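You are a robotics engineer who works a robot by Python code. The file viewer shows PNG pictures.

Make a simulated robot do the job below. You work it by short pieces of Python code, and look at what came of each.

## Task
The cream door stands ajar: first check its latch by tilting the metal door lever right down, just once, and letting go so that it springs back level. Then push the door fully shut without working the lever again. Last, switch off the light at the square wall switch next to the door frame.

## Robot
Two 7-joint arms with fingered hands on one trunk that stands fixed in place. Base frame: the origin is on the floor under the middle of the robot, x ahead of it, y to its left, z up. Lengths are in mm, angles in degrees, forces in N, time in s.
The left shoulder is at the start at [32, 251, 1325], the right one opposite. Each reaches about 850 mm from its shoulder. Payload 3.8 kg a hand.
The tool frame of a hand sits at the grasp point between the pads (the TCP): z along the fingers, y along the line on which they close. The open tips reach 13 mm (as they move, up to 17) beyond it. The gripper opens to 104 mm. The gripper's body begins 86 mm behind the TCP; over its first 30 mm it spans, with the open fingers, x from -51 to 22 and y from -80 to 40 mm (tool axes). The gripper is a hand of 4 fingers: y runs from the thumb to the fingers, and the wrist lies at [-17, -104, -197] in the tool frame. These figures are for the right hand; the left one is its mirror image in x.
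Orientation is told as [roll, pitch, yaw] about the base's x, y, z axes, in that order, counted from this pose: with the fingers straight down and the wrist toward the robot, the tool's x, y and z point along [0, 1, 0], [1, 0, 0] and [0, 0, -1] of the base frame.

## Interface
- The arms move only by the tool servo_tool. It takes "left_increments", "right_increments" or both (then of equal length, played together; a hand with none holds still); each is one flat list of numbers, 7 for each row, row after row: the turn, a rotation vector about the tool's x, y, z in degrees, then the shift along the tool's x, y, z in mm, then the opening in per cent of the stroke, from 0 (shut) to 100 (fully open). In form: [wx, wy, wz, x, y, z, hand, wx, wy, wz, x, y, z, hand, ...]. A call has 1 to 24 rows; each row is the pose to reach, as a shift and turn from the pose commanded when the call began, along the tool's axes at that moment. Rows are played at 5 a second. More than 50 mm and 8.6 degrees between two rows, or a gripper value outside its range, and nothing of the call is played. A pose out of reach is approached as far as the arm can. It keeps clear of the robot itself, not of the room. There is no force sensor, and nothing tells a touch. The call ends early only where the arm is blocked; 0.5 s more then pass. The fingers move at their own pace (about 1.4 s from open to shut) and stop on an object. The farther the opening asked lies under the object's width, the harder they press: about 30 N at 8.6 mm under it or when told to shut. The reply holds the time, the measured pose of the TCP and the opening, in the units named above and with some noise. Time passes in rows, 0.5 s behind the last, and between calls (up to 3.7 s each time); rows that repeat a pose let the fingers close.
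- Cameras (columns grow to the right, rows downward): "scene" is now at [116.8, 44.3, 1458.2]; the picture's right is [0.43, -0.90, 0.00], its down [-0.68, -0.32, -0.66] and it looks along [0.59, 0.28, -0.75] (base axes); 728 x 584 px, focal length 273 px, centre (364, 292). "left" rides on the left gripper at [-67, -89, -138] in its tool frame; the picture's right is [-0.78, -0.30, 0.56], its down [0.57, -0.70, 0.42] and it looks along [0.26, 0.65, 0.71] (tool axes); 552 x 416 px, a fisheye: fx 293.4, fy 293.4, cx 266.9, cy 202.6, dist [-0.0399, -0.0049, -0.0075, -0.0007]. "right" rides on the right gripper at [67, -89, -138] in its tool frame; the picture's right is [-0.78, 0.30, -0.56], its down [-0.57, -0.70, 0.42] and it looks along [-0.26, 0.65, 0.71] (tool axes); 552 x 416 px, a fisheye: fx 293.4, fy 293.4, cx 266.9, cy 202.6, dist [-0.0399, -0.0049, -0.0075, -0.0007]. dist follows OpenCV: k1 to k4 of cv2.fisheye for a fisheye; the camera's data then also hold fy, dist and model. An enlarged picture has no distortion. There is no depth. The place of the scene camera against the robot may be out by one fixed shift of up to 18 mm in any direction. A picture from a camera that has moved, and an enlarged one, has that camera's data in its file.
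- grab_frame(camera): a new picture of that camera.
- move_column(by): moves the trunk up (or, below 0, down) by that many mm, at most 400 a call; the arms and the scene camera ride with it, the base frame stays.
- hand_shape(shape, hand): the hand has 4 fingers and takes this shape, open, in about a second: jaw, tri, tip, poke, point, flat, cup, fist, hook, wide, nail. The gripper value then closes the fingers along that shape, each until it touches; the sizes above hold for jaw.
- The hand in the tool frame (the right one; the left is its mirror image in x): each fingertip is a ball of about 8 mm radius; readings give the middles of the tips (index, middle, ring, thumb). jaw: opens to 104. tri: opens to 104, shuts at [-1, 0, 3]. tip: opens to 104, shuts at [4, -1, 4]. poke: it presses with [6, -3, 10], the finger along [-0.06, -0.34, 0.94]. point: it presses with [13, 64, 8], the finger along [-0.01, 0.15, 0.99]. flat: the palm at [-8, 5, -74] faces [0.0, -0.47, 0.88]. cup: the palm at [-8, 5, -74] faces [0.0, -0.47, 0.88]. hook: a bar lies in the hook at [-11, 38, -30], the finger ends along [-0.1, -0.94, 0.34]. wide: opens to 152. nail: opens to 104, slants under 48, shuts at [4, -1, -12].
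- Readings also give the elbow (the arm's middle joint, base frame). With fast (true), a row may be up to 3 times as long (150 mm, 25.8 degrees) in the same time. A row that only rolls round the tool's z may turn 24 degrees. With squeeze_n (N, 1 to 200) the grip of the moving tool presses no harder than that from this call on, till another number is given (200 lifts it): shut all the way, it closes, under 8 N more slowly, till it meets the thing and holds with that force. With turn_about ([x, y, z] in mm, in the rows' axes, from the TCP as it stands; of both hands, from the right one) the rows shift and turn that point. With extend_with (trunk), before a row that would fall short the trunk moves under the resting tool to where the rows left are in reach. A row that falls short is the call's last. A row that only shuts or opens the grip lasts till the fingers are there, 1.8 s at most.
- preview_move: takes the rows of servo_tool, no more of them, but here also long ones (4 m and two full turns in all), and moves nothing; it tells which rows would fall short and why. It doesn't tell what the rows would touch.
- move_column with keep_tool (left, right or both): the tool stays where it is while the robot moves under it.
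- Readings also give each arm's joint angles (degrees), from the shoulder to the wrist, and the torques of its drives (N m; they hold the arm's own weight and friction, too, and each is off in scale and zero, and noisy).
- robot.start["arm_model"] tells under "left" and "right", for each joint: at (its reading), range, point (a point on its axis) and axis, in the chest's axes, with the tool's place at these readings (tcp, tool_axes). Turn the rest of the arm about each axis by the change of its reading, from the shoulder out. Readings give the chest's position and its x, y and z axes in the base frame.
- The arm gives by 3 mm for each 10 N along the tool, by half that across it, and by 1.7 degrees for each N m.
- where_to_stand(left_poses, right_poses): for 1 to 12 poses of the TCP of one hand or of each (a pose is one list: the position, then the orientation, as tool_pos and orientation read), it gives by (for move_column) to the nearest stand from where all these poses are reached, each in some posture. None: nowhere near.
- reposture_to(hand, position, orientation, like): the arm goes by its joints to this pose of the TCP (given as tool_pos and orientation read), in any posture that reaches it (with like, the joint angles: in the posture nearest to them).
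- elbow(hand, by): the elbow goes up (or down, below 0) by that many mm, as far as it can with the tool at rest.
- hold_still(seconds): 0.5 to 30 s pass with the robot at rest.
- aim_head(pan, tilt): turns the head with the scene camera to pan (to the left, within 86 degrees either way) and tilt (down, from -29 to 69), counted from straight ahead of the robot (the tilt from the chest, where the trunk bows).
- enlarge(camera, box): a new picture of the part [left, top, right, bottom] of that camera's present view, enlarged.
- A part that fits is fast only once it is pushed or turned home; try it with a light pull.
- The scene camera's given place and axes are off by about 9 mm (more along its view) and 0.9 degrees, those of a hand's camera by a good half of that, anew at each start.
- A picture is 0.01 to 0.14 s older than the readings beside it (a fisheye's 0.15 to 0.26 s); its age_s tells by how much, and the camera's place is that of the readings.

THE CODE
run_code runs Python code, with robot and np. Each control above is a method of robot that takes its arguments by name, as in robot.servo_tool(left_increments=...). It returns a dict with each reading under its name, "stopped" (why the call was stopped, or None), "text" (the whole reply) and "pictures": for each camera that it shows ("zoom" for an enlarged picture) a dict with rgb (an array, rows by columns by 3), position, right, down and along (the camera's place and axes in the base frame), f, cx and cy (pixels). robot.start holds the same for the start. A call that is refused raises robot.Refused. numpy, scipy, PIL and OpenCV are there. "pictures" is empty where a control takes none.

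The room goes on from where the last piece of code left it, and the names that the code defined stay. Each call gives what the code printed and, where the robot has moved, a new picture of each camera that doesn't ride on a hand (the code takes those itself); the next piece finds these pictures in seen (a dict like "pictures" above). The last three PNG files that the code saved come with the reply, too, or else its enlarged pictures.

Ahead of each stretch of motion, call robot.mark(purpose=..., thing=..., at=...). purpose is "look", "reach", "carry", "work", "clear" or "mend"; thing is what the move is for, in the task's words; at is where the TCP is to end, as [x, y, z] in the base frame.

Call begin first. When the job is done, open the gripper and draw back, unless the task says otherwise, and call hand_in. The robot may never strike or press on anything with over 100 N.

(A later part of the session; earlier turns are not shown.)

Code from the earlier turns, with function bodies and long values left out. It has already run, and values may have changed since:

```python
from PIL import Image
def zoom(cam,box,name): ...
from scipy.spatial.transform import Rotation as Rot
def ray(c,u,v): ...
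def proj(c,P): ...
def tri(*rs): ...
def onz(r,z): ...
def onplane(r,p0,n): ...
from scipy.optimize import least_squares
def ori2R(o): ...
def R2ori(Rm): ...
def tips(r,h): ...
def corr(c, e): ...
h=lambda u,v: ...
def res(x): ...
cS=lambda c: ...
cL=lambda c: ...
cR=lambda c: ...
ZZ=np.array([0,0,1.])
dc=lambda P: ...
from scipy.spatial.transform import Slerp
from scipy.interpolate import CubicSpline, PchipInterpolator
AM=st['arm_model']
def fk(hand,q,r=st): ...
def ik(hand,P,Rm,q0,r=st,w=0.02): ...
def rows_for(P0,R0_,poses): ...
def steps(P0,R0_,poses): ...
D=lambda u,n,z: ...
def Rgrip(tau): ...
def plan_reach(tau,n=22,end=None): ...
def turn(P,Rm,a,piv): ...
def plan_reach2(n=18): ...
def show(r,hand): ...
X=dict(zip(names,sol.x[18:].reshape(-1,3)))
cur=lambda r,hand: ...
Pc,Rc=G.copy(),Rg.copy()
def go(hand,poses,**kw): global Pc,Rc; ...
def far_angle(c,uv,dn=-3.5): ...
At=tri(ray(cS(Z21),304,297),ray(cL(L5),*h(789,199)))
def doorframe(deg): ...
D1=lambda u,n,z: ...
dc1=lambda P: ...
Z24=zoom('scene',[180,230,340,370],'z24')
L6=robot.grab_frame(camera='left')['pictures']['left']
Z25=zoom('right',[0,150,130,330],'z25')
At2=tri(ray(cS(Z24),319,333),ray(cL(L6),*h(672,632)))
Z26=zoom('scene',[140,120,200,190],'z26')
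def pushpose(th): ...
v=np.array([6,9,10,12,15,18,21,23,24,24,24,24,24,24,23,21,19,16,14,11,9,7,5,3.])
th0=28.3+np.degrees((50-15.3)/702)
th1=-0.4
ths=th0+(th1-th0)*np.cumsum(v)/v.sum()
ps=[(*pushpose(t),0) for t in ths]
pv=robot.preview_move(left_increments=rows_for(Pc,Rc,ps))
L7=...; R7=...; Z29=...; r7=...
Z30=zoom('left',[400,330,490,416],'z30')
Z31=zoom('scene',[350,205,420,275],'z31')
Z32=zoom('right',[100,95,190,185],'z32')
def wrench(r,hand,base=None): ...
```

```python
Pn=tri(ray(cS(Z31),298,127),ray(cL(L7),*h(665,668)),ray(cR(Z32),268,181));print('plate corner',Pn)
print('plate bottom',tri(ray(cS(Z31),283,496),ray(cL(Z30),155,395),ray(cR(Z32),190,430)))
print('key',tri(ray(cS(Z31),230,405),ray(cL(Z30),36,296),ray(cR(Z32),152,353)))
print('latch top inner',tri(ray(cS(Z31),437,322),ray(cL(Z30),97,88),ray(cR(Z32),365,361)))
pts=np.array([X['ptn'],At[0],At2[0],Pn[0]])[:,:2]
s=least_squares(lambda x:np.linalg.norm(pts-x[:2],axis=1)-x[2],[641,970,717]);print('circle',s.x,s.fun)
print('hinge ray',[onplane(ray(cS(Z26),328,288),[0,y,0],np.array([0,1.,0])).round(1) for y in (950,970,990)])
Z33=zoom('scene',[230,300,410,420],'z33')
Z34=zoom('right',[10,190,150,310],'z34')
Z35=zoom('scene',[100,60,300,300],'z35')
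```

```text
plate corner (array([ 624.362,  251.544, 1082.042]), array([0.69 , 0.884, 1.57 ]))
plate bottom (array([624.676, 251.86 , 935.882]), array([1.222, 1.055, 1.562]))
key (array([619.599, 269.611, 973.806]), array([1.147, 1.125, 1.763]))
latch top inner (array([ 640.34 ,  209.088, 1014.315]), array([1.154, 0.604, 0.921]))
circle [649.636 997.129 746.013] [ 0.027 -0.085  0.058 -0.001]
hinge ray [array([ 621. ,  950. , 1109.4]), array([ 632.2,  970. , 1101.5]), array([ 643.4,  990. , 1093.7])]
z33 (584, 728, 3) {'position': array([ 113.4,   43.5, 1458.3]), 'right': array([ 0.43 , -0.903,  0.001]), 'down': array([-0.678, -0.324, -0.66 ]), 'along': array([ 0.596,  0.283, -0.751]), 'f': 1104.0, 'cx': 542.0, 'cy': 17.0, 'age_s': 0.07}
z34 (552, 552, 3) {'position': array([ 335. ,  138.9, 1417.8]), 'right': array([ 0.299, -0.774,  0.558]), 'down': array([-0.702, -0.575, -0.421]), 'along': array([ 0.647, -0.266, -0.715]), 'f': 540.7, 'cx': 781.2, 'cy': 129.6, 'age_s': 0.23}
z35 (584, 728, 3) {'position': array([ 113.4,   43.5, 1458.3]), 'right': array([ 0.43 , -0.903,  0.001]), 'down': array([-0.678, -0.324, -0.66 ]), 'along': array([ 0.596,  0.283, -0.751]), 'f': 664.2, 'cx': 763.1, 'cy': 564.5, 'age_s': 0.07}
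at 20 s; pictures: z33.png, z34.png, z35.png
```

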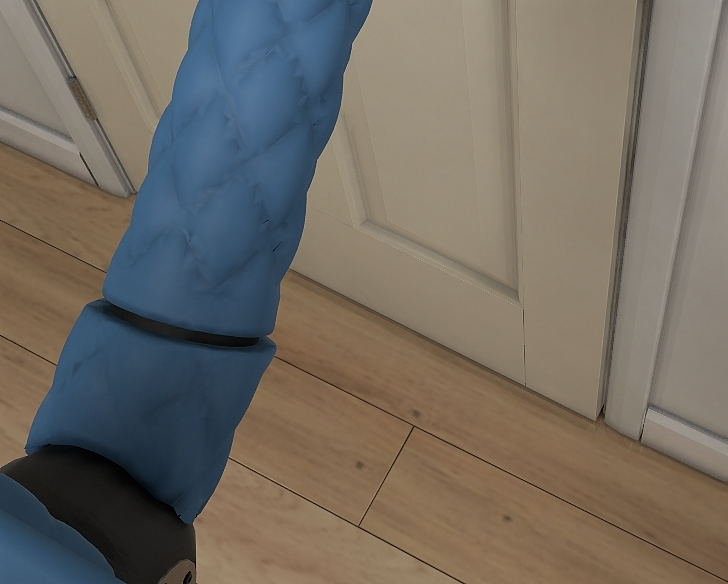

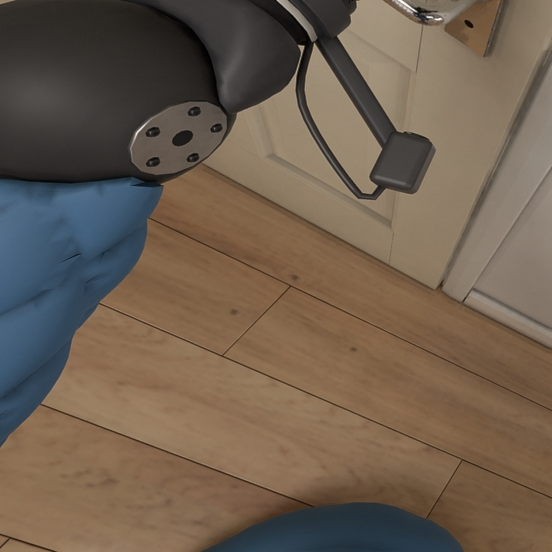

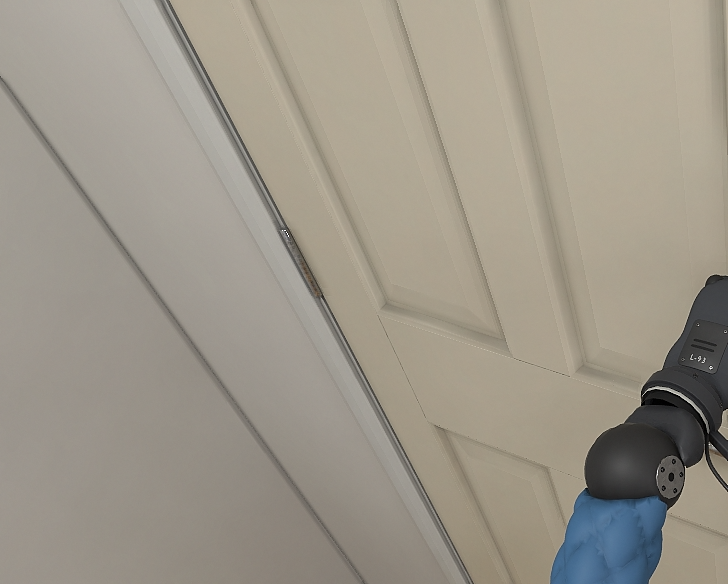

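```python
f=lambda c,uv,z:onz(ray(c,*uv),z)[:2].round(1)
print('door foot',[f(cS(Z33),uv,7.5) for uv in [(597,420),(525,386),(291,268),(135,193)]])
print('plank',[f(cS(Z33),uv,0) for uv in [(727,573),(413,427),(275,357),(107,271),(0,221)]])
print('casing foot right',[f(cS(Z33),uv,0) for uv in [(606,424),(639,440)]],'left',[f(cS(Z33),uv,0) for uv in [(99,188),(127,198),(135,194)]])
print('skirting',[f(cS(Z33),uv,0) for uv in [(643,446),(727,487),(95,187),(0,141)]])
print('R door foot',[f(cR(Z34),uv,7.5) for uv in [(436,289),(391,264),(205,166)]])
print('R plank',[f(cR(Z34),uv,0) for uv in [(551,411),(290,287),(150,219)]],'casing',[f(cR(Z34),uv,0) for uv in [(443,291),(461,304)]])
```

```text
door foot [array([631.1, 208.7]), array([631.3, 315.3]), array([642.2, 700.8]), array([645.2, 988.2])]
plank [array([530.4,  -9.4]), array([519.7, 426.4]), array([521.4, 647.5]), array([524.7, 944.5]), array([ 520.7, 1145.6])]
casing foot right [array([634. , 196.7]), array([633.4, 149. ])] left [array([ 631.1, 1049.2]), array([635.6, 998.5]), array([646.5, 992. ])]
skirting [array([628.5, 141.3]), array([626.8,  24.4]), array([ 629.8, 1056. ]), array([ 631.7, 1250.2])]
R door foot [array([629.1, 208.3]), array([631.9, 311.9]), array([634. , 688.8])]
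R plank [array([ 520. , -145.6]), array([516.4, 424.5]), array([516.9, 676.6])] casing [array([633.5, 194.5]), array([627.1, 147.4])]
at 20 s; pictures: none, as the robot has not moved
```

```python
ps=[(Pc+np.array([d,0,0]),Rc,0) for d in (2.5,5,7.5,10)]
robot.mark(purpose='work',thing='cream door',at=[float(x) for x in ps[-1][0]])
r8=go('left',ps)
Z36=zoom('scene',[350,205,420,275],'z36')
Z37=zoom('right',[100,95,190,185],'z37')
L8=robot.grab_frame(camera='left')['pictures']['left']
Image.fromarray(L8['rgb']).resize((1104,832),Image.LANCZOS).save('left8.png')
```

```text
stopped None clock 21.5
tool_pos [629.0, 265.4, 1144.5]
orientation [-0.4, -62.6, 0.5]
finger_gap 0.0
fingertips [[-7.1, -1.5, 1.6], [11.1, 0.5, 2.0], [30.5, 4.7, 1.6], [3.0, -5.2, 2.2]]
joint angles [15.8, -1.3, 6.3, 106.3, 16.1, -21.7, -16.7]
joint torques [17.0, -0.05, 0.0, 1.94, -0.19, 0.79, -0.15]
elbow [138.6, 245.1, 1017.8]
chest [9.0, 1.1, 1324.3]
asked [ 640.4  267.5 1140. ] [  0. -62.   0.]
z36 (584, 728, 3) {'position': array([ 111.6,   43.1, 1458.4]), 'right': array([ 0.43 , -0.903,  0.001]), 'down': array([-0.677, -0.324, -0.661]), 'along': array([ 0.597,  0.283, -0.751]), 'f': 2277.3, 'cx': 188.8, 'cy': 725.8, 'age_s': 0.066}
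z37 (552, 552, 3) {'position': array([ 333.1,  135.8, 1416.8]), 'right': array([ 0.298, -0.775,  0.557]), 'down': array([-0.702, -0.573, -0.423]), 'along': array([ 0.647, -0.265, -0.715]), 'f': 1295.5, 'cx': 900.9, 'cy': 606.2, 'age_s': 0.227}
at 22 s; pictures: scene, z36.png, z37.png, left8.png
```

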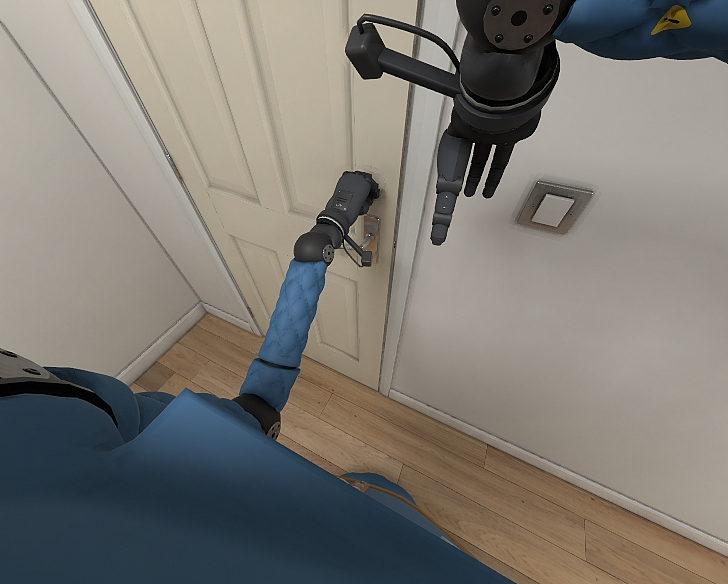

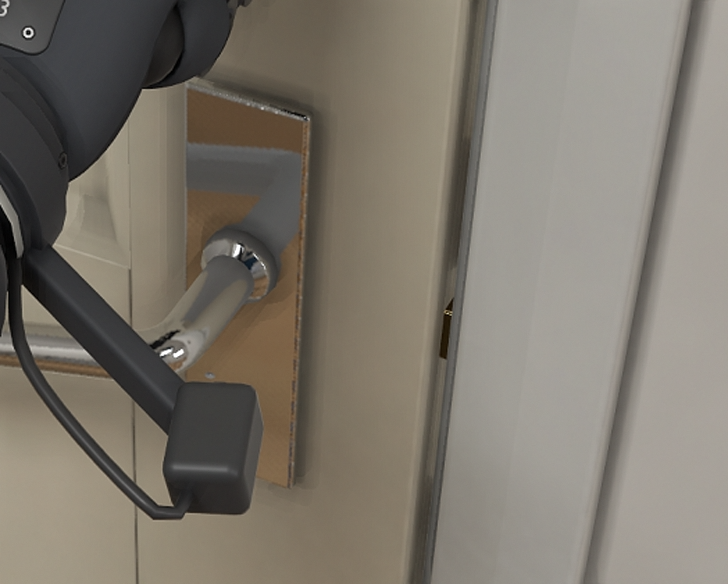

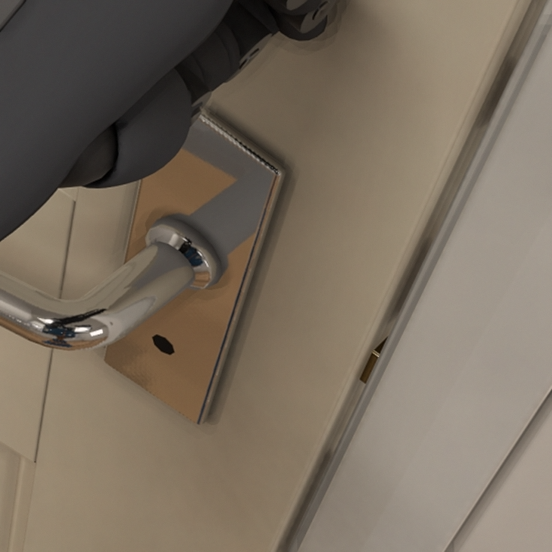

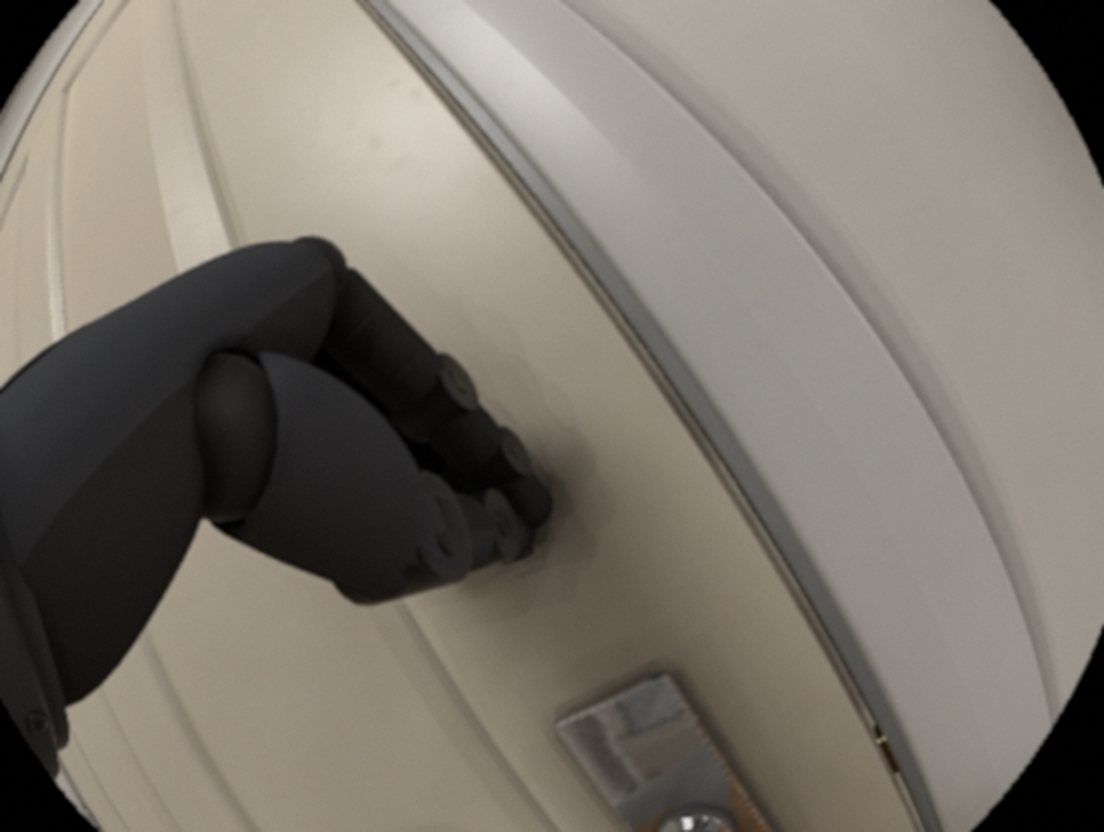

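```python
ps=[(Pc+np.array([d,0,0]),Rc,0) for d in (2.75,5.5,8.25,11)]
robot.mark(purpose='work',thing='cream door',at=[float(x) for x in ps[-1][0]])
r9=go('left',ps)
Z38=zoom('scene',[350,205,420,275],'z38')
Z39=zoom('right',[100,95,190,185],'z39')
Z40=zoom('scene',[230,300,410,420],'z40')
L9=robot.grab_frame(camera='left')['pictures']['left']
print(tips(r8,'left'),tips(r9,'left'))
```

```text
stopped None clock 22.8
tool_pos [641.7, 265.7, 1144.5]
orientation [-0.3, -62.8, 0.7]
finger_gap 0.0
fingertips [[-7.4, 0.0, 2.0], [11.1, 0.5, 2.0], [30.6, 3.5, -0.1], [3.2, -3.6, 1.6]]
joint angles [17.6, -1.2, 6.2, 103.7, 15.9, -20.6, -16.8]
joint torques [17.23, 0.25, -0.41, 2.6, -0.05, 0.68, -0.06]
elbow [149.4, 245.7, 1021.4]
chest [10.1, 1.0, 1323.9]
asked [ 651.4  267.5 1140. ] [  0. -62.   0.]
z38 (584, 728, 3) {'position': array([ 112.7,   43.2, 1458.4]), 'right': array([ 0.43 , -0.903,  0.001]), 'down': array([-0.678, -0.323, -0.66 ]), 'along': array([ 0.597,  0.283, -0.751]), 'f': 2277.3, 'cx': 188.8, 'cy': 725.8, 'age_s': 0.062}
z39 (552, 552, 3) {'position': array([ 334.2,  137.5, 1417.1]), 'right': array([ 0.298, -0.776,  0.556]), 'down': array([-0.702, -0.573, -0.423]), 'along': array([ 0.647, -0.264, -0.715]), 'f': 1295.5, 'cx': 900.9, 'cy': 606.2, 'age_s': 0.225}
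z40 (584, 728, 3) {'position': array([ 112.7,   43.2, 1458.4]), 'right': array([ 0.43 , -0.903,  0.001]), 'down': array([-0.678, -0.323, -0.66 ]), 'along': array([ 0.596,  0.283, -0.751]), 'f': 1104.0, 'cx': 542.0, 'cy': 17.0, 'age_s': 0.067}
[[ 629.748  258.295 1142.455]
 [ 630.978  276.503 1143.988]
 [ 632.506  295.92  1147.838]
 [ 628.553  268.381 1138.861]] [[ 643.535  258.311 1143.604]
 [ 643.623  276.814 1144.004]
 [ 642.979  296.318 1147.585]
 [ 641.453  268.889 1140.559]]
at 24 s; pictures: scene, z38.png, z39.png, z40.png
```

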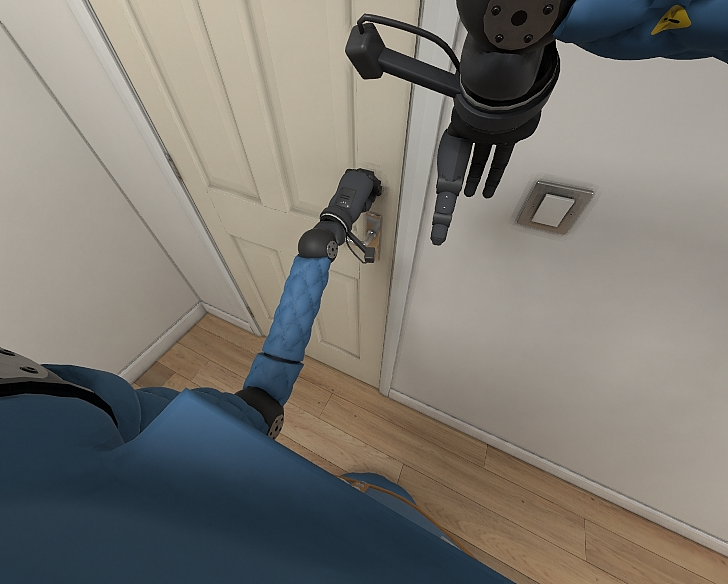

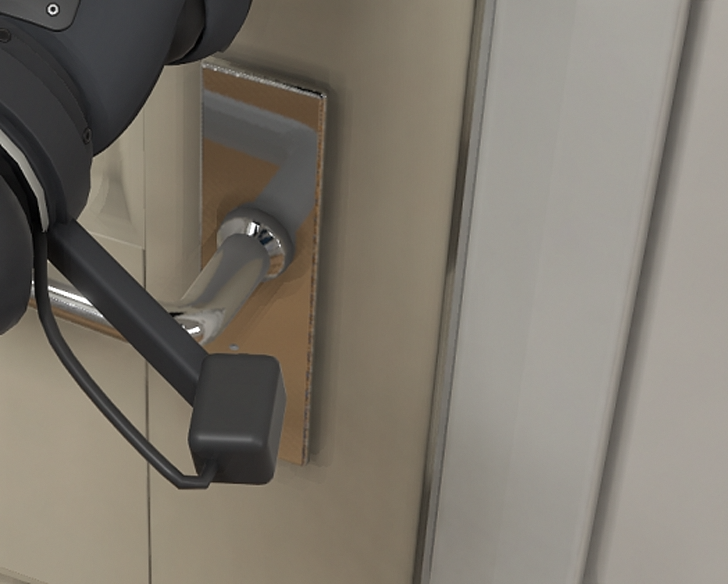

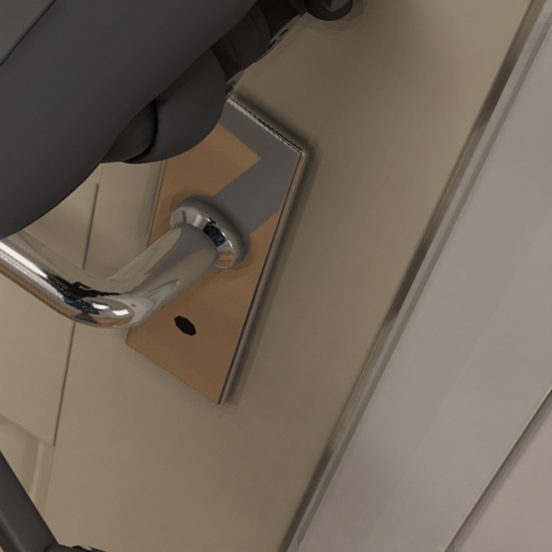

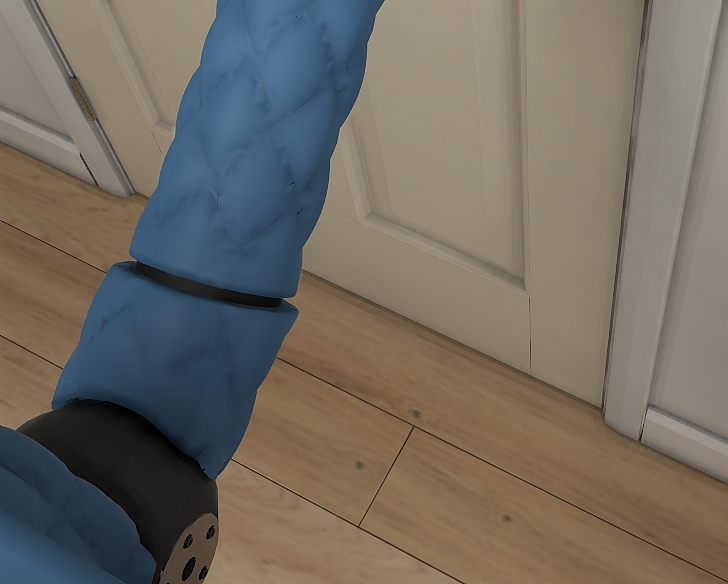

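```python
print('door foot',[f(cS(Z40),uv,7.5) for uv in [(603,408),(531,374),(303,271),(150,199),(136,193)]])
print('plank',[f(cS(Z40),uv,0) for uv in [(727,573),(413,427),(277,358),(107,271),(0,221)]])
print('plate',onz(ray(cS(Z31),298,127),1079.8),onz(ray(cS(Z36),308,118),1079.8),onz(ray(cS(Z38),324,95),1079.8))
Z41=zoom('left',[400,330,490,416],'z41')
Z42=zoom('left',[160,0,330,150],'z42')
```

```text
door foot [array([649.5, 208.1]), array([650.2, 315.5]), array([646. , 682.7]), array([646.9, 961.1]), array([646.2, 987.3])]
plank [array([530.6,  -9.3]), array([519.9, 426.6]), array([521.6, 644.4]), array([524.9, 944.9]), array([ 520.9, 1146.1])]
plate [ 627.39   252.059 1079.8  ] [ 632.445  251.382 1079.8  ] [ 645.555  251.592 1079.8  ]
z41 (552, 552, 3) {'position': array([ 478.9,  197.3, 1129.1]), 'right': array([ 0.365, -0.774, -0.516]), 'down': array([ 0.052,  0.571, -0.819]), 'along': array([0.929, 0.273, 0.249]), 'f': 338.6, 'cx': -174.3, 'cy': -174.3, 'age_s': 0.185}
z42 (552, 552, 3) {'position': array([ 478.9,  197.3, 1129.1]), 'right': array([ 0.365, -0.774, -0.516]), 'down': array([ 0.052,  0.571, -0.819]), 'along': array([0.929, 0.273, 0.249]), 'f': 728.6, 'cx': 353.4, 'cy': 677.1, 'age_s': 0.185}
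at 25 s; pictures: z41.png, z42.png
```

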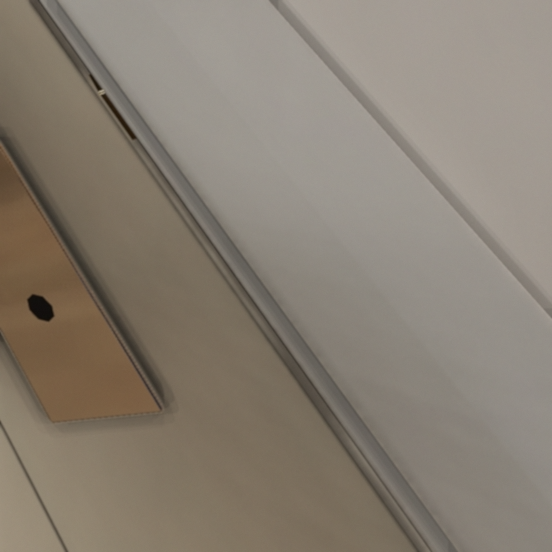

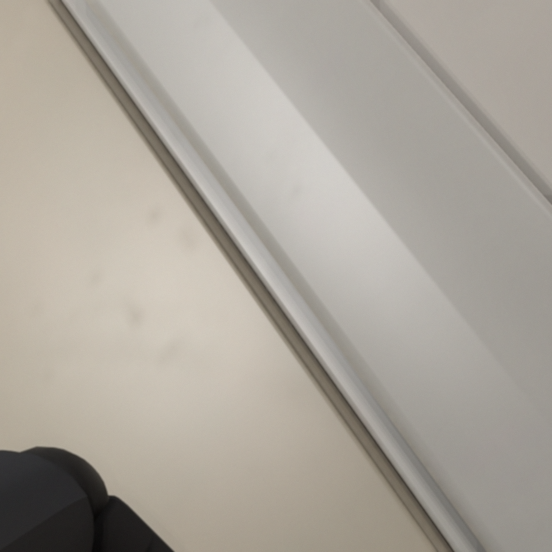

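```python
Pb=Pc.copy()
robot.mark(purpose='work',thing='cream door',at=[float(x) for x in Pb+[4,0,0]])
r10=go('left',[(Pb+[2,0,0],Rc,0),(Pb+[4,0,0],Rc,0)])
print(tips(r10,'left'))
Zs=robot.enlarge(camera='scene',box=[350,205,420,275])['pictures']['zoom'];Image.fromarray(Zs['rgb']).save('zs.png')
moved=r10['left_tool_pos'][0]-r9['left_tool_pos'][0];print('moved',moved)
if moved<3:
    ps=[(Pb+np.array([dx,dy,dz]),Rc,g) for dx,dy,dz,g in ((-2,0,0,0),(-12,0,0,0),(-30,1,1,0),(-56,4,2,14),(-88,9,4,28),(-122,15,6,42),(-154,21,7,56),(-180,26,8,70),(-198,29,9,85),(-206,30,10,100))]
    robot.mark(purpose='clear',thing='cream door',at=[float(x) for x in ps[-1][0]])
    r11=go('left',ps)
    Z43=zoom('scene',[350,205,420,275],'z43')
    Z44=zoom('scene',[230,300,410,420],'z44')
```

```text
stopped None clock 25.5
tool_pos [643.0, 265.1, 1144.8]
orientation [0.0, -62.7, 0.3]
finger_gap 0.0
fingertips [[-7.3, -2.5, 1.8], [11.1, -0.3, 2.1], [30.6, 3.5, -0.1], [3.3, -4.9, 2.0]]
joint angles [18.0, -0.9, 6.0, 103.1, 16.1, -20.5, -16.8]
joint torques [19.14, 0.61, 0.1, 2.1, -0.15, 0.6, -0.15]
elbow [151.5, 248.8, 1024.5]
chest [8.0, 0.0, 1324.0]
asked [ 655.4  267.5 1140. ] [  0. -62.   0.]
[[ 643.491  257.802 1141.753]
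 [ 644.67   276.209 1143.57 ]
 [ 644.356  295.708 1147.956]
 [ 642.513  268.397 1139.528]]
moved 1.2999999999999545
stopped None clock 28.0
tool_pos [445.2, 296.9, 1149.9]
orientation [0.2, -62.1, -0.1]
finger_gap 65.4
fingertips [[-11.0, 42.2, 4.2], [10.7, 42.3, 4.0], [33.3, 41.1, 0.4], [-0.2, -42.0, 3.3]]
joint angles [-16.5, 4.3, 13.0, 141.1, 23.0, -25.1, -11.4]
joint torques [3.59, 1.1, 1.11, 6.36, -0.02, 1.67, -0.04]
elbow [-44.6, 282.0, 1010.4]
chest [13.7, 1.2, 1324.4]
asked [ 445.4  297.5 1150. ] [  0. -62.   0.]
z43 (584, 728, 3) {'position': array([ 117.1,   43.5, 1458. ]), 'right': array([ 0.43 , -0.903, -0.   ]), 'down': array([-0.68 , -0.324, -0.658]), 'along': array([ 0.594,  0.283, -0.753]), 'f': 2277.3, 'cx': 188.8, 'cy': 725.8, 'age_s': 0.091}
z44 (584, 728, 3) {'position': array([ 116.9,   43.5, 1458. ]), 'right': array([ 0.43 , -0.903, -0.   ]), 'down': array([-0.68 , -0.324, -0.658]), 'along': array([ 0.594,  0.283, -0.753]), 'f': 1104.0, 'cx': 542.0, 'cy': 17.0, 'age_s': 0.064}
at 28 s; pictures: scene, zs.png, z43.png, z44.png
```

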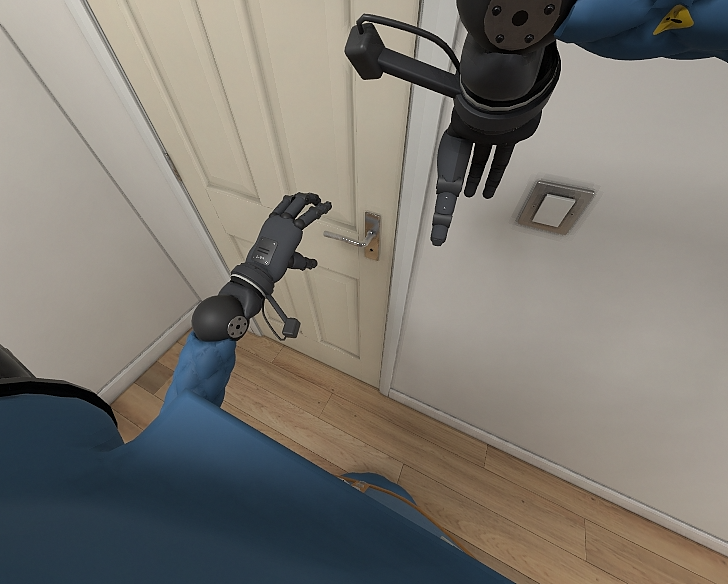

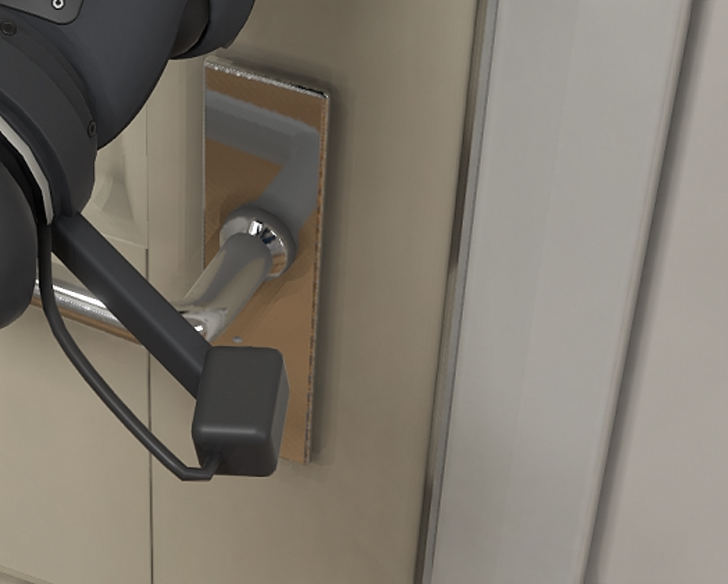

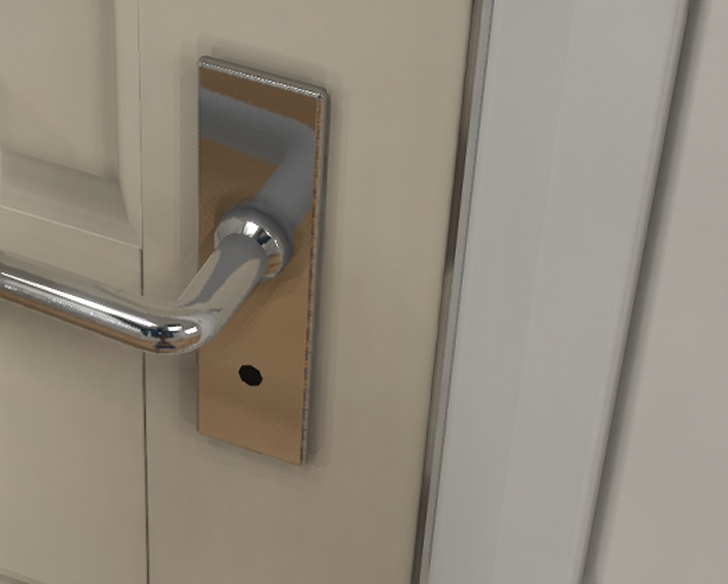

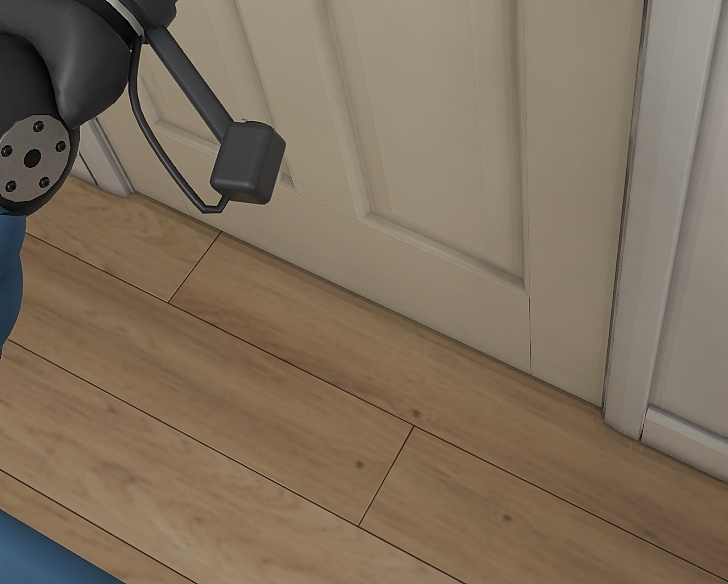

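```python
PR0,RR0=cur(r11,'right');print(PR0,r11['right_orientation'],r11['right_joint angles'])
Rs=ori2R([0,-85,0]);tip=np.array([6,-3,10.])
T=np.array([631,-80.2,1211.])
def plan_sw(Rs,n=16,back=45):
    end=T-Rs@tip-[back,0,0]
    way=np.array([PR0,[478,-5,1250],[530,-66,1220],end])
    s=np.r_[0,np.cumsum(np.linalg.norm(np.diff(way,axis=0),axis=1))];s/=s[-1]
    cs=CubicSpline(s,way,bc_type='natural');sl=Slerp([0,1],Rot.from_matrix([RR0,Rs]))
    t=np.arange(1,n+1)/n;e=0.5*t+0.5*(3*t**2-2*t**3)
    return [(cs(x),sl(min(1,x)).as_matrix(),100) for x in e]
ps=plan_sw(Rs);print(steps(PR0,RR0,ps),ps[-1][0])
print(robot.preview_move(right_increments=rows_for(PR0,RR0,ps+[(ps[-1][0]+[55,0,0],Rs,100)]))['text'])
q=np.array(r11['right_joint angles'])
for P,Rm,g in ps[1::2]:
    q,e=ik('right',P,Rm,q,r11);pts=fk('right',q,r11)[2];print(P.round(),q.round(),round(e,1),pts[3].round(),pts[5].round())
```

```text
[ 426.9   69.  1276.4] [-0.2, 0.2, 0.1] [116.6, 4.7, -87.1, 100.1, -101.5, 93.9, -85.4]
[(8.4, 3.1), (10.7, 4.0), (12.8, 4.8), (14.5, 5.4), (15.9, 5.9), (17.1, 6.3), (18.0, 6.5), (18.5, 6.6), (18.4, 6.6), (17.7, 6.5), (16.6, 6.3), (15.4, 5.9), (14.3, 5.4), (12.9, 4.8), (11.1, 4.0), (8.7, 3.1)] [ 576.3   -86.2  1214.86]
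right hand would fall short: row 12, 13, 14, 15, 16, 17 (row 12: joint 3, 5 at its end (1 is at the shoulder); short by 9.0 mm and 3.0 degrees; another posture of the arm reaches the last pose; with extend_with the robot looks for a place from which the rows are in reach)
right fingertips at the last pose, as now bent (base frame): [[637.0, -75.0, 1276.0], [638.0, -98.0, 1277.0], [634.0, -122.0, 1277.0], [625.0, -87.0, 1157.0]]
[ 438.   54. 1272.] [ 117.    7.  -90.  106. -109.   93.  -82.] 0.0 [ 324. -261. 1461.] [ 310.   37. 1454.]
[ 453.   32. 1265.] [ 117.   10.  -95.  114. -120.   93.  -76.] 0.0 [ 324. -279. 1460.] [ 295.   16. 1422.]
[ 470.    6. 1255.] [ 117.   13. -102.  122. -135.   95.  -69.] 0.0 [ 324. -296. 1454.] [ 283.  -10. 1375.]
[ 489.  -22. 1242.] [ 115.   15. -112.  128. -154.  100.  -62.] 0.0 [ 328. -307. 1440.] [ 280.  -39. 1317.]
[ 510.  -49. 1228.] [ 124.    5. -135.  128. -162.  102.  -39.] 0.0 [ 315. -258. 1480.] [ 288.  -65. 1253.]
[ 533.  -68. 1219.] [ 123.   -4. -145.  122. -162.  110.  -27.] 13.5 [ 317. -210. 1470.] [ 308.  -67. 1208.]
[ 558.  -79. 1216.] [ 119.   -5. -145.  114. -162.  113.  -28.] 36.7 [ 327. -207. 1449.] [ 335.  -53. 1192.]
[ 576.  -86. 1215.] [ 117.   -5. -145.  109. -162.  113.  -29.] 53.8 [ 331. -205. 1437.] [ 357.  -44. 1186.]
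at 28 s; pictures: scene
```

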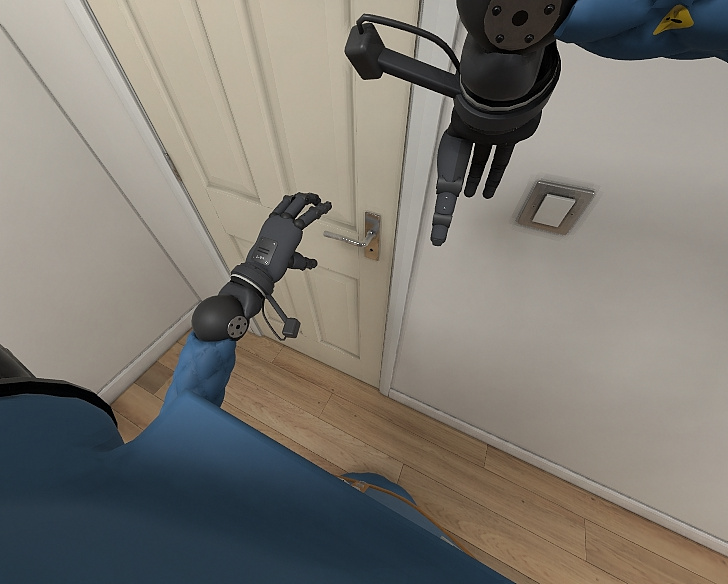

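```python
qR=np.array(r11['right_joint angles']);rgR=np.array(AM['right']['range'])
def Rsw(pitch,yaw,roll):
    return Rot.from_euler('x',roll,degrees=True).as_matrix()@ori2R([0,pitch,yaw])
for pitch,yaw,roll in [(-85,0,0),(-85,15,0),(-80,10,0),(-85,0,-30),(-85,0,-60),(-90,0,-90),(-85,0,30),(-75,15,-20)]:
    Rs=Rsw(pitch,yaw,roll);ps=plan_sw(Rs,18)
    t=robot.preview_move(right_increments=rows_for(PR0,RR0,ps+[(ps[-1][0]+[55,0,0],Rs,100)]))['text'].split('\n')[0]
    q,e=ik('right',ps[-1][0],Rs,np.array([40,30,-50,110,-100,40,30.]),r11)
    print((pitch,yaw,roll),'finger',(Rs@[-.06,-.34,.94]).round(2),round(np.degrees(Rot.from_matrix(RR0.T@Rs).magnitude())),q.round(),round(e,1),t[:130])
```

```text
(-85, 0, 0) finger [ 0.91 -0.06 -0.42] 85 [ 16.   2. -29. 106. -98. -28.  91.] 0.0 right hand would fall short: row 14, 15, 16, 17, 18, 19 (row 14: joint 3, 5 at its end (1 is at the shoulder); short by 15.0 mm an
(-85, 15, 0) finger [ 0.89  0.18 -0.42] 86 [ 11.  -9. -10. 107. -64.   8.  60.] 0.0 right hand would fall short: row 11, 12, 13, 14, 15, 16, 17, 18, 19 (row 11: joint 3, 5 at its end (1 is at the shoulder); short b
(-80, 10, 0) finger [ 0.86  0.09 -0.5 ] 81 [ 13.  -0. -20. 111. -63. -11.  61.] 0.0 right hand would fall short: row 12, 13, 14, 15, 16, 17, 18, 19 (row 12: joint 3, 5 at its end (1 is at the shoulder); short by 6.
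(-85, 0, -30) finger [ 0.91 -0.26 -0.33] 89 [ 18.  10. -29. 112. -66. -17.  42.] 0.0 right hand would fall short: row 13, 14, 15, 16, 17, 18, 19 (row 13: joint 3, 5 at its end (1 is at the shoulder); short by 14.0 m
(-85, 0, -60) finger [ 0.91 -0.39 -0.16] 101 [ 41.  34. -55. 117. -39. -34.  18.] 0.0 right hand would fall short: row 13, 14, 15, 16, 17, 18, 19 (row 13: joint 3, 5 at its end (1 is at the shoulder); short by 16.0 m
(-90, 0, -90) finger [ 0.94 -0.34  0.06] 120 [  22.    1.  -14.  119. -148.   50.   75.] 0.0 right hand would fall short: row 12, 13, 14, 15, 16, 17, 18, 19 (row 12: joint 3, 5 at its end (1 is at the shoulder); short by 6.
(-85, 0, 30) finger [ 0.91  0.16 -0.39] 89 [  15.   -6.  -30.  102. -101.  -43.  114.] 0.0 right hand would fall short: row 15, 16, 17, 18, 19 (row 15: joint 3, 6 at its end (1 is at the shoulder); short by 5.0 mm and 3.0
(-75, 15, -20) finger [ 0.81 -0.05 -0.59] 76 [ 33.  28. -42. 117. -33. -33.  46.] 0.0 right hand would fall short: row 12, 13, 14, 15, 16, 17, 18, 19 (row 12: joint 3, 5 at its end (1 is at the shoulder); short by 10
at 28 s; pictures: scene
```

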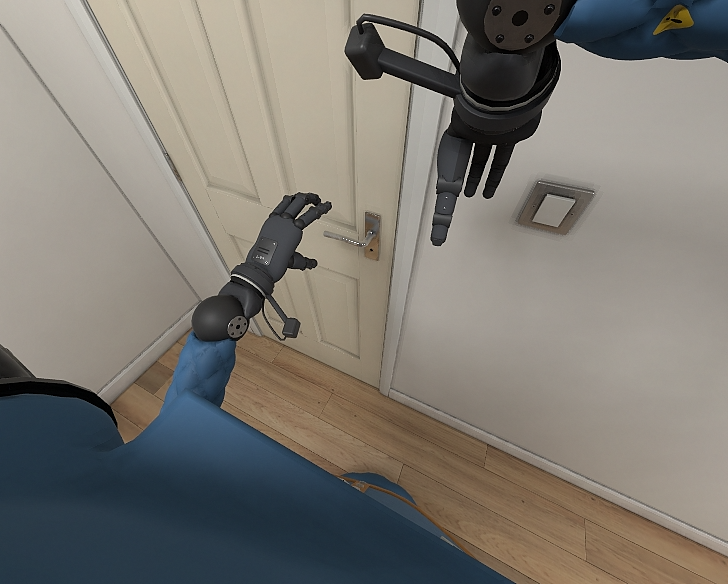

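```python
fdir=np.array([-.06,-.34,.94]);fdir/=np.linalg.norm(fdir)
def best(zmax,q0,wq=np.array([1,1,1,1,.6,.6,.4])):
    def fn(q):
        P,Rm,_=fk('right',q,r11)
        a=np.degrees(np.arccos((Rm@[0,-0.15,0.989])[0]))
        m=np.maximum(0,np.maximum(rgR[:,0]+20-q,q-rgR[:,1]+20))
        return np.r_[P+Rm@tip-(T-[45,0,0]),3*max(0,a-zmax),0.03*wq*(q-qR),0.3*m]
    s=least_squares(fn,q0);return s.x,s.cost
cands=[]
for q0 in (qR,np.array([41,34,-55,117,-39,-34,18.]),np.array([60,30,-60,110,-100,50,0.]),np.array([16,10,-29,106,-98,-28,91.])):
    q,c=best(14,q0);P,Rm,pts=fk('right',q,r11);print(q.round(),round(c,1),'ori',R2ori(Rm).round(),'z',Rm[:,2].round(2),'y',Rm[:,1].round(2),'elbow',pts[3].round());cands.append(q)
cands+=[ik('right',T-Rsw(*o)@tip-[45,0,0],Rsw(*o),np.array(g,float),r11)[0] for o,g in (((-85,0,0),[30,25,-45,110,-110,-30,90]),((-85,0,0),[20,10,-30,110,-20,-30,10]),((-85,10,0),[20,10,-20,110,-100,10,80]))]
def jpath(q1,n=20):
    t=np.arange(1,n+1)/n;e=0.5*t+0.5*(3*t**2-2*t**3);out=[]
    Pa=fk('right',qR,r11)[0]
    for x in e:
        P,Rm,_=fk('right',qR+(q1-qR)*x,r11);out.append((P+(PR0-Pa)*(1-x),Rm,100))
    return out
for q in cands:
    ps=jpath(q);Pp=np.array([p_[0] for p_ in ps]);sp=np.array(steps(PR0,RR0,ps))
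    t=robot.preview_move(right_increments=rows_for(PR0,RR0,ps+[(ps[-1][0]+[55,0,0],ps[-1][1],100)]))['text'].split('\n')[0]
    print(q.round(),Pp.min(0).round(),Pp.max(0).round(),sp.max(0),sp.sum(0),t[:150])
```

```text
[ 106.   13. -103.   98. -117.   95.   61.] 1.8 ori [  58.   51. -114.] z [ 0.94  0.03 -0.33] y [-0.25 -0.58 -0.77] elbow [ 343. -295. 1398.]
[  95.   50. -104.  110.  -46.   -1.   34.] 4.3 ori [-87.  14. 113.] z [ 0.92  0.38 -0.05] y [-0.38  0.89 -0.25] elbow [ 260. -480. 1329.]
[ 106.   13. -103.   98. -117.   95.   61.] 1.8 ori [  58.   51. -114.] z [ 0.94  0.03 -0.33] y [-0.25 -0.58 -0.77] elbow [ 343. -295. 1398.]
[  95.   50. -104.  110.  -46.   -1.   34.] 4.3 ori [-87.  14. 113.] z [ 0.92  0.38 -0.05] y [-0.38  0.89 -0.25] elbow [ 260. -480. 1328.]
[ 106.   13. -103.   98. -117.   95.   61.] [ 432.  -77. 1209.] [ 575.   68. 1274.] [15.2  9.4] [233.8 151.1] every row is in reach
[  95.   50. -104.  110.  -46.   -1.   34.] [ 425.  -80. 1217.] [ 575.   90. 1270.] [24.8 14.2] [279.1 219.9] right hand would fall short: row 16, 17, 18, 19, 20, 21 (row 16: joint 5 at its end (1 is at the shoulder); short by 6.0 mm and 85.0 degrees; another 
[ 106.   13. -103.   98. -117.   95.   61.] [ 432.  -77. 1209.] [ 575.   68. 1274.] [15.2  9.4] [233.8 151.1] every row is in reach
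[  95.   50. -104.  110.  -46.   -1.   34.] [ 425.  -80. 1217.] [ 575.   90. 1270.] [24.8 14.2] [279.1 220. ] right hand would fall short: row 16, 17, 18, 19, 20, 21 (row 16: joint 5 at its end (1 is at the shoulder); short by 6.0 mm and 85.0 degrees; another 
[ 21.  10. -38. 106. -90. -39.  90.] [ 361.  -86. 1215.] [ 576.  236. 1381.] [47.7 20.4] [694.6 307.8] right hand would fall short: row 12, 13, 14, 15, 16, 17, 18, 19, 20, 21 (row 12: joint 2, 5 at its end (1 is at the shoulder); short by 8.0 mm and 60.
[ 25.  14. -43. 106. -86. -45.  90.] [ 367.  -86. 1215.] [ 576.  231. 1374.] [46.4 20.4] [673.7 308. ] right hand would fall short: row 12, 13, 14, 15, 16, 17, 18, 19, 20, 21 (row 12: joint 2, 5 at its end (1 is at the shoulder); short by 8.0 mm and 60.
[  14.    4.  -23.  108. -102.  -15.  103.] [ 361.  -88. 1215.] [ 577.  234. 1380.] [47.4 20.6] [688.3 309.5] right hand would fall short: row 12, 13, 14, 15, 16, 17, 18, 19, 20, 21 (row 12: joint 2, 5 at its end (1 is at the shoulder); short by 9.0 mm and 61.
at 28 s; pictures: scene
```

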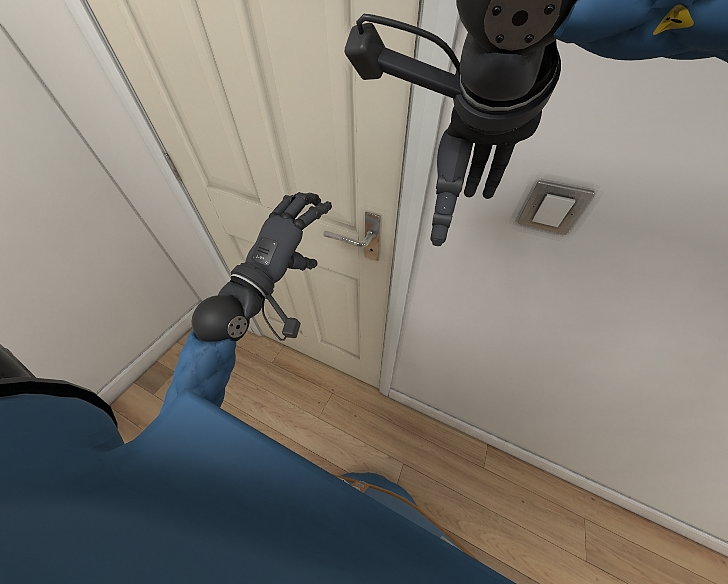

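```python
def Rz_y(zv,roll):
    z=np.array(zv,float);z/=np.linalg.norm(z);y0=np.array([0,-np.sin(np.radians(roll)),np.cos(np.radians(roll))]);y=y0-z*(y0@z);y/=np.linalg.norm(y)
    return np.array([np.cross(y,z),y,z]).T
for zv,roll in [((1,0,-0.2),90),((1,0.15,-0.25),90),((1,0.15,-0.25),105),((1,0.1,-0.3),120),((1,0,-0.3),120),((1,0,-0.3),135),((1,0.2,-0.15),75),((1,0.2,-0.15),60)]:
    Rs=Rz_y(zv,roll);ps=plan_sw(Rs,22)
    t=robot.preview_move(right_increments=rows_for(PR0,RR0,ps+[(ps[-1][0]+[55,0,0],Rs,100)]))['text'].split('\n')[0]
    q,e=ik('right',ps[-1][0],Rs,cands[0],r11)
    print(zv,roll,'finger',(Rs@fdir).round(2),round(np.degrees(Rot.from_matrix(RR0.T@Rs).magnitude())),q.round(),round(e,1),t[:130])
```

```text
(1, 0, -0.2) 90 finger [ 0.91  0.34 -0.24] 114 [ 112.   -4. -130.   98. -130.  109.   42.] 0.0 every row is in reach
(1, 0.15, -0.25) 90 finger [ 0.84  0.47 -0.27] 108 [ 115.    2. -130.  106. -134.  102.   41.] 0.0 every row is in reach
(1, 0.15, -0.25) 105 finger [ 0.86  0.48 -0.19] 118 [ 112.    6. -123.  105. -132.  100.   46.] 0.0 every row is in reach
(1, 0.1, -0.3) 120 finger [ 0.9   0.41 -0.15] 129 [ 110.    9. -115.  102. -125.   99.   50.] 0.0 every row is in reach
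(1, 0, -0.3) 120 finger [ 0.93  0.33 -0.16] 132 [ 109.    5. -114.   97. -122.  103.   51.] 0.0 every row is in reach
(1, 0, -0.3) 135 finger [ 0.95  0.29 -0.09] 144 [ 107.    9. -108.   97. -120.   99.   58.] 0.0 every row is in reach
(1, 0.2, -0.15) 75 finger [ 0.83  0.49 -0.27] 101 [ 116.   -4. -141.  107. -143.  105.   41.] 0.0 every row is in reach
(1, 0.2, -0.15) 60 finger [ 0.83  0.44 -0.35] 94 [ 114.   -4. -145.  107. -151.  110.   30.] 0.0 every row is in reach
at 28 s; pictures: scene
```

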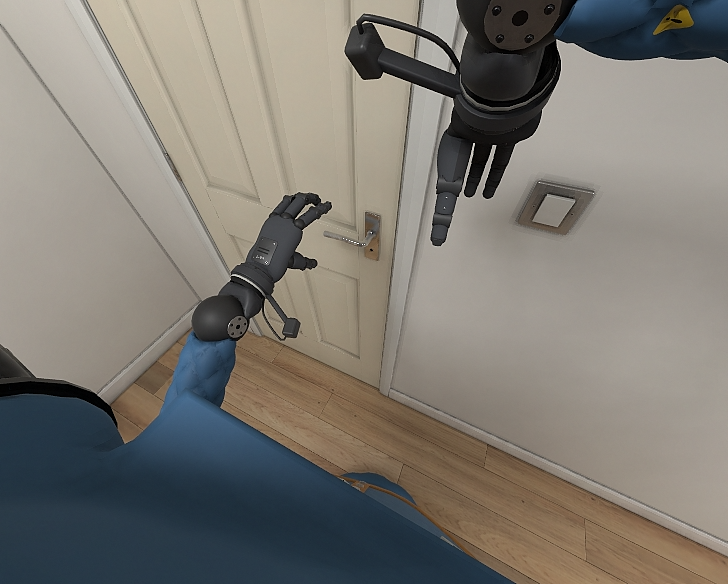

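```python
Rs=Rz_y((1,0,-0.25),108);ps=plan_sw(Rs,21,back=40);print(np.array(steps(PR0,RR0,ps)).max(0))
pv=robot.preview_move(right_increments=rows_for(PR0,RR0,ps+[(ps[-1][0]+[50,0,0],Rs,100)]));print(pv['text'])
if 'every row is in reach' in pv['text'] and np.array(steps(PR0,RR0,ps)).max(0)[1]<8.5:
    robot.mark(purpose='reach',thing='square wall switch',at=[float(x) for x in T-Rs@tip])
    r12=robot.hand_shape(shape='poke',hand='right');show(r12,'right')
    Pc,Rc=PR0.copy(),RR0.copy()
    r13=go('right',ps)
    print(tips(r13,'right'))
    R13=robot.grab_frame(camera='right')['pictures']['right']
    Image.fromarray(R13['rgb']).resize((1104,832),Image.LANCZOS).save('right13.png')
    L13=robot.grab_frame(camera='left')['pictures']['left']
    Image.fromarray(L13['rgb']).resize((1104,832),Image.LANCZOS).save('left13.png')
```

```text
[14.4  7.4]
every row is in reach
right fingertips at the last pose, as now bent (base frame): [[629.0, -142.0, 1202.0], [625.0, -136.0, 1181.0], [615.0, -129.0, 1159.0], [633.0, -25.0, 1227.0]]
stopped None clock 30.0
tool_pos [426.5, 69.0, 1276.6]
orientation [-0.2, 0.2, 0.1]
finger_gap 0.1
fingertips [[5.9, -7.1, 0.2], [-10.9, -3.0, -40.3], [-30.1, -7.1, -48.7], [18.0, 1.9, -34.1]]
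joint angles [116.6, 4.7, -87.1, 100.1, -101.5, 93.9, -85.3]
joint torques [14.45, 4.66, 6.86, -1.27, -0.67, -0.03, 0.13]
elbow [325.2, -246.7, 1461.2]
chest [13.5, 1.2, 1324.4]
stopped None clock 35.4
tool_pos [576.4, -81.4, 1210.3]
orientation [75.3, 17.2, -94.2]
finger_gap 0.1
fingertips [[5.7, -12.8, -3.3], [-11.4, -2.9, -44.6], [-30.1, -6.8, -53.9], [18.5, -0.1, -34.3]]
joint angles [107.0, 4.3, -115.6, 98.1, -130.2, 108.8, 44.6]
joint torques [16.23, 3.16, 5.4, -1.25, -0.8, 0.73, -0.01]
elbow [346.8, -248.4, 1398.6]
chest [13.7, 1.0, 1324.8]
asked [ 579.7  -81.3 1207. ] [ 75.3  17.  -94.4]
[[ 575.417  -70.95  1220.152]
 [ 530.687  -75.352 1211.435]
 [ 517.597  -65.991 1197.564]
 [ 547.425  -87.063 1235.738]]
at 35 s; pictures: scene, right13.png, left13.png
```

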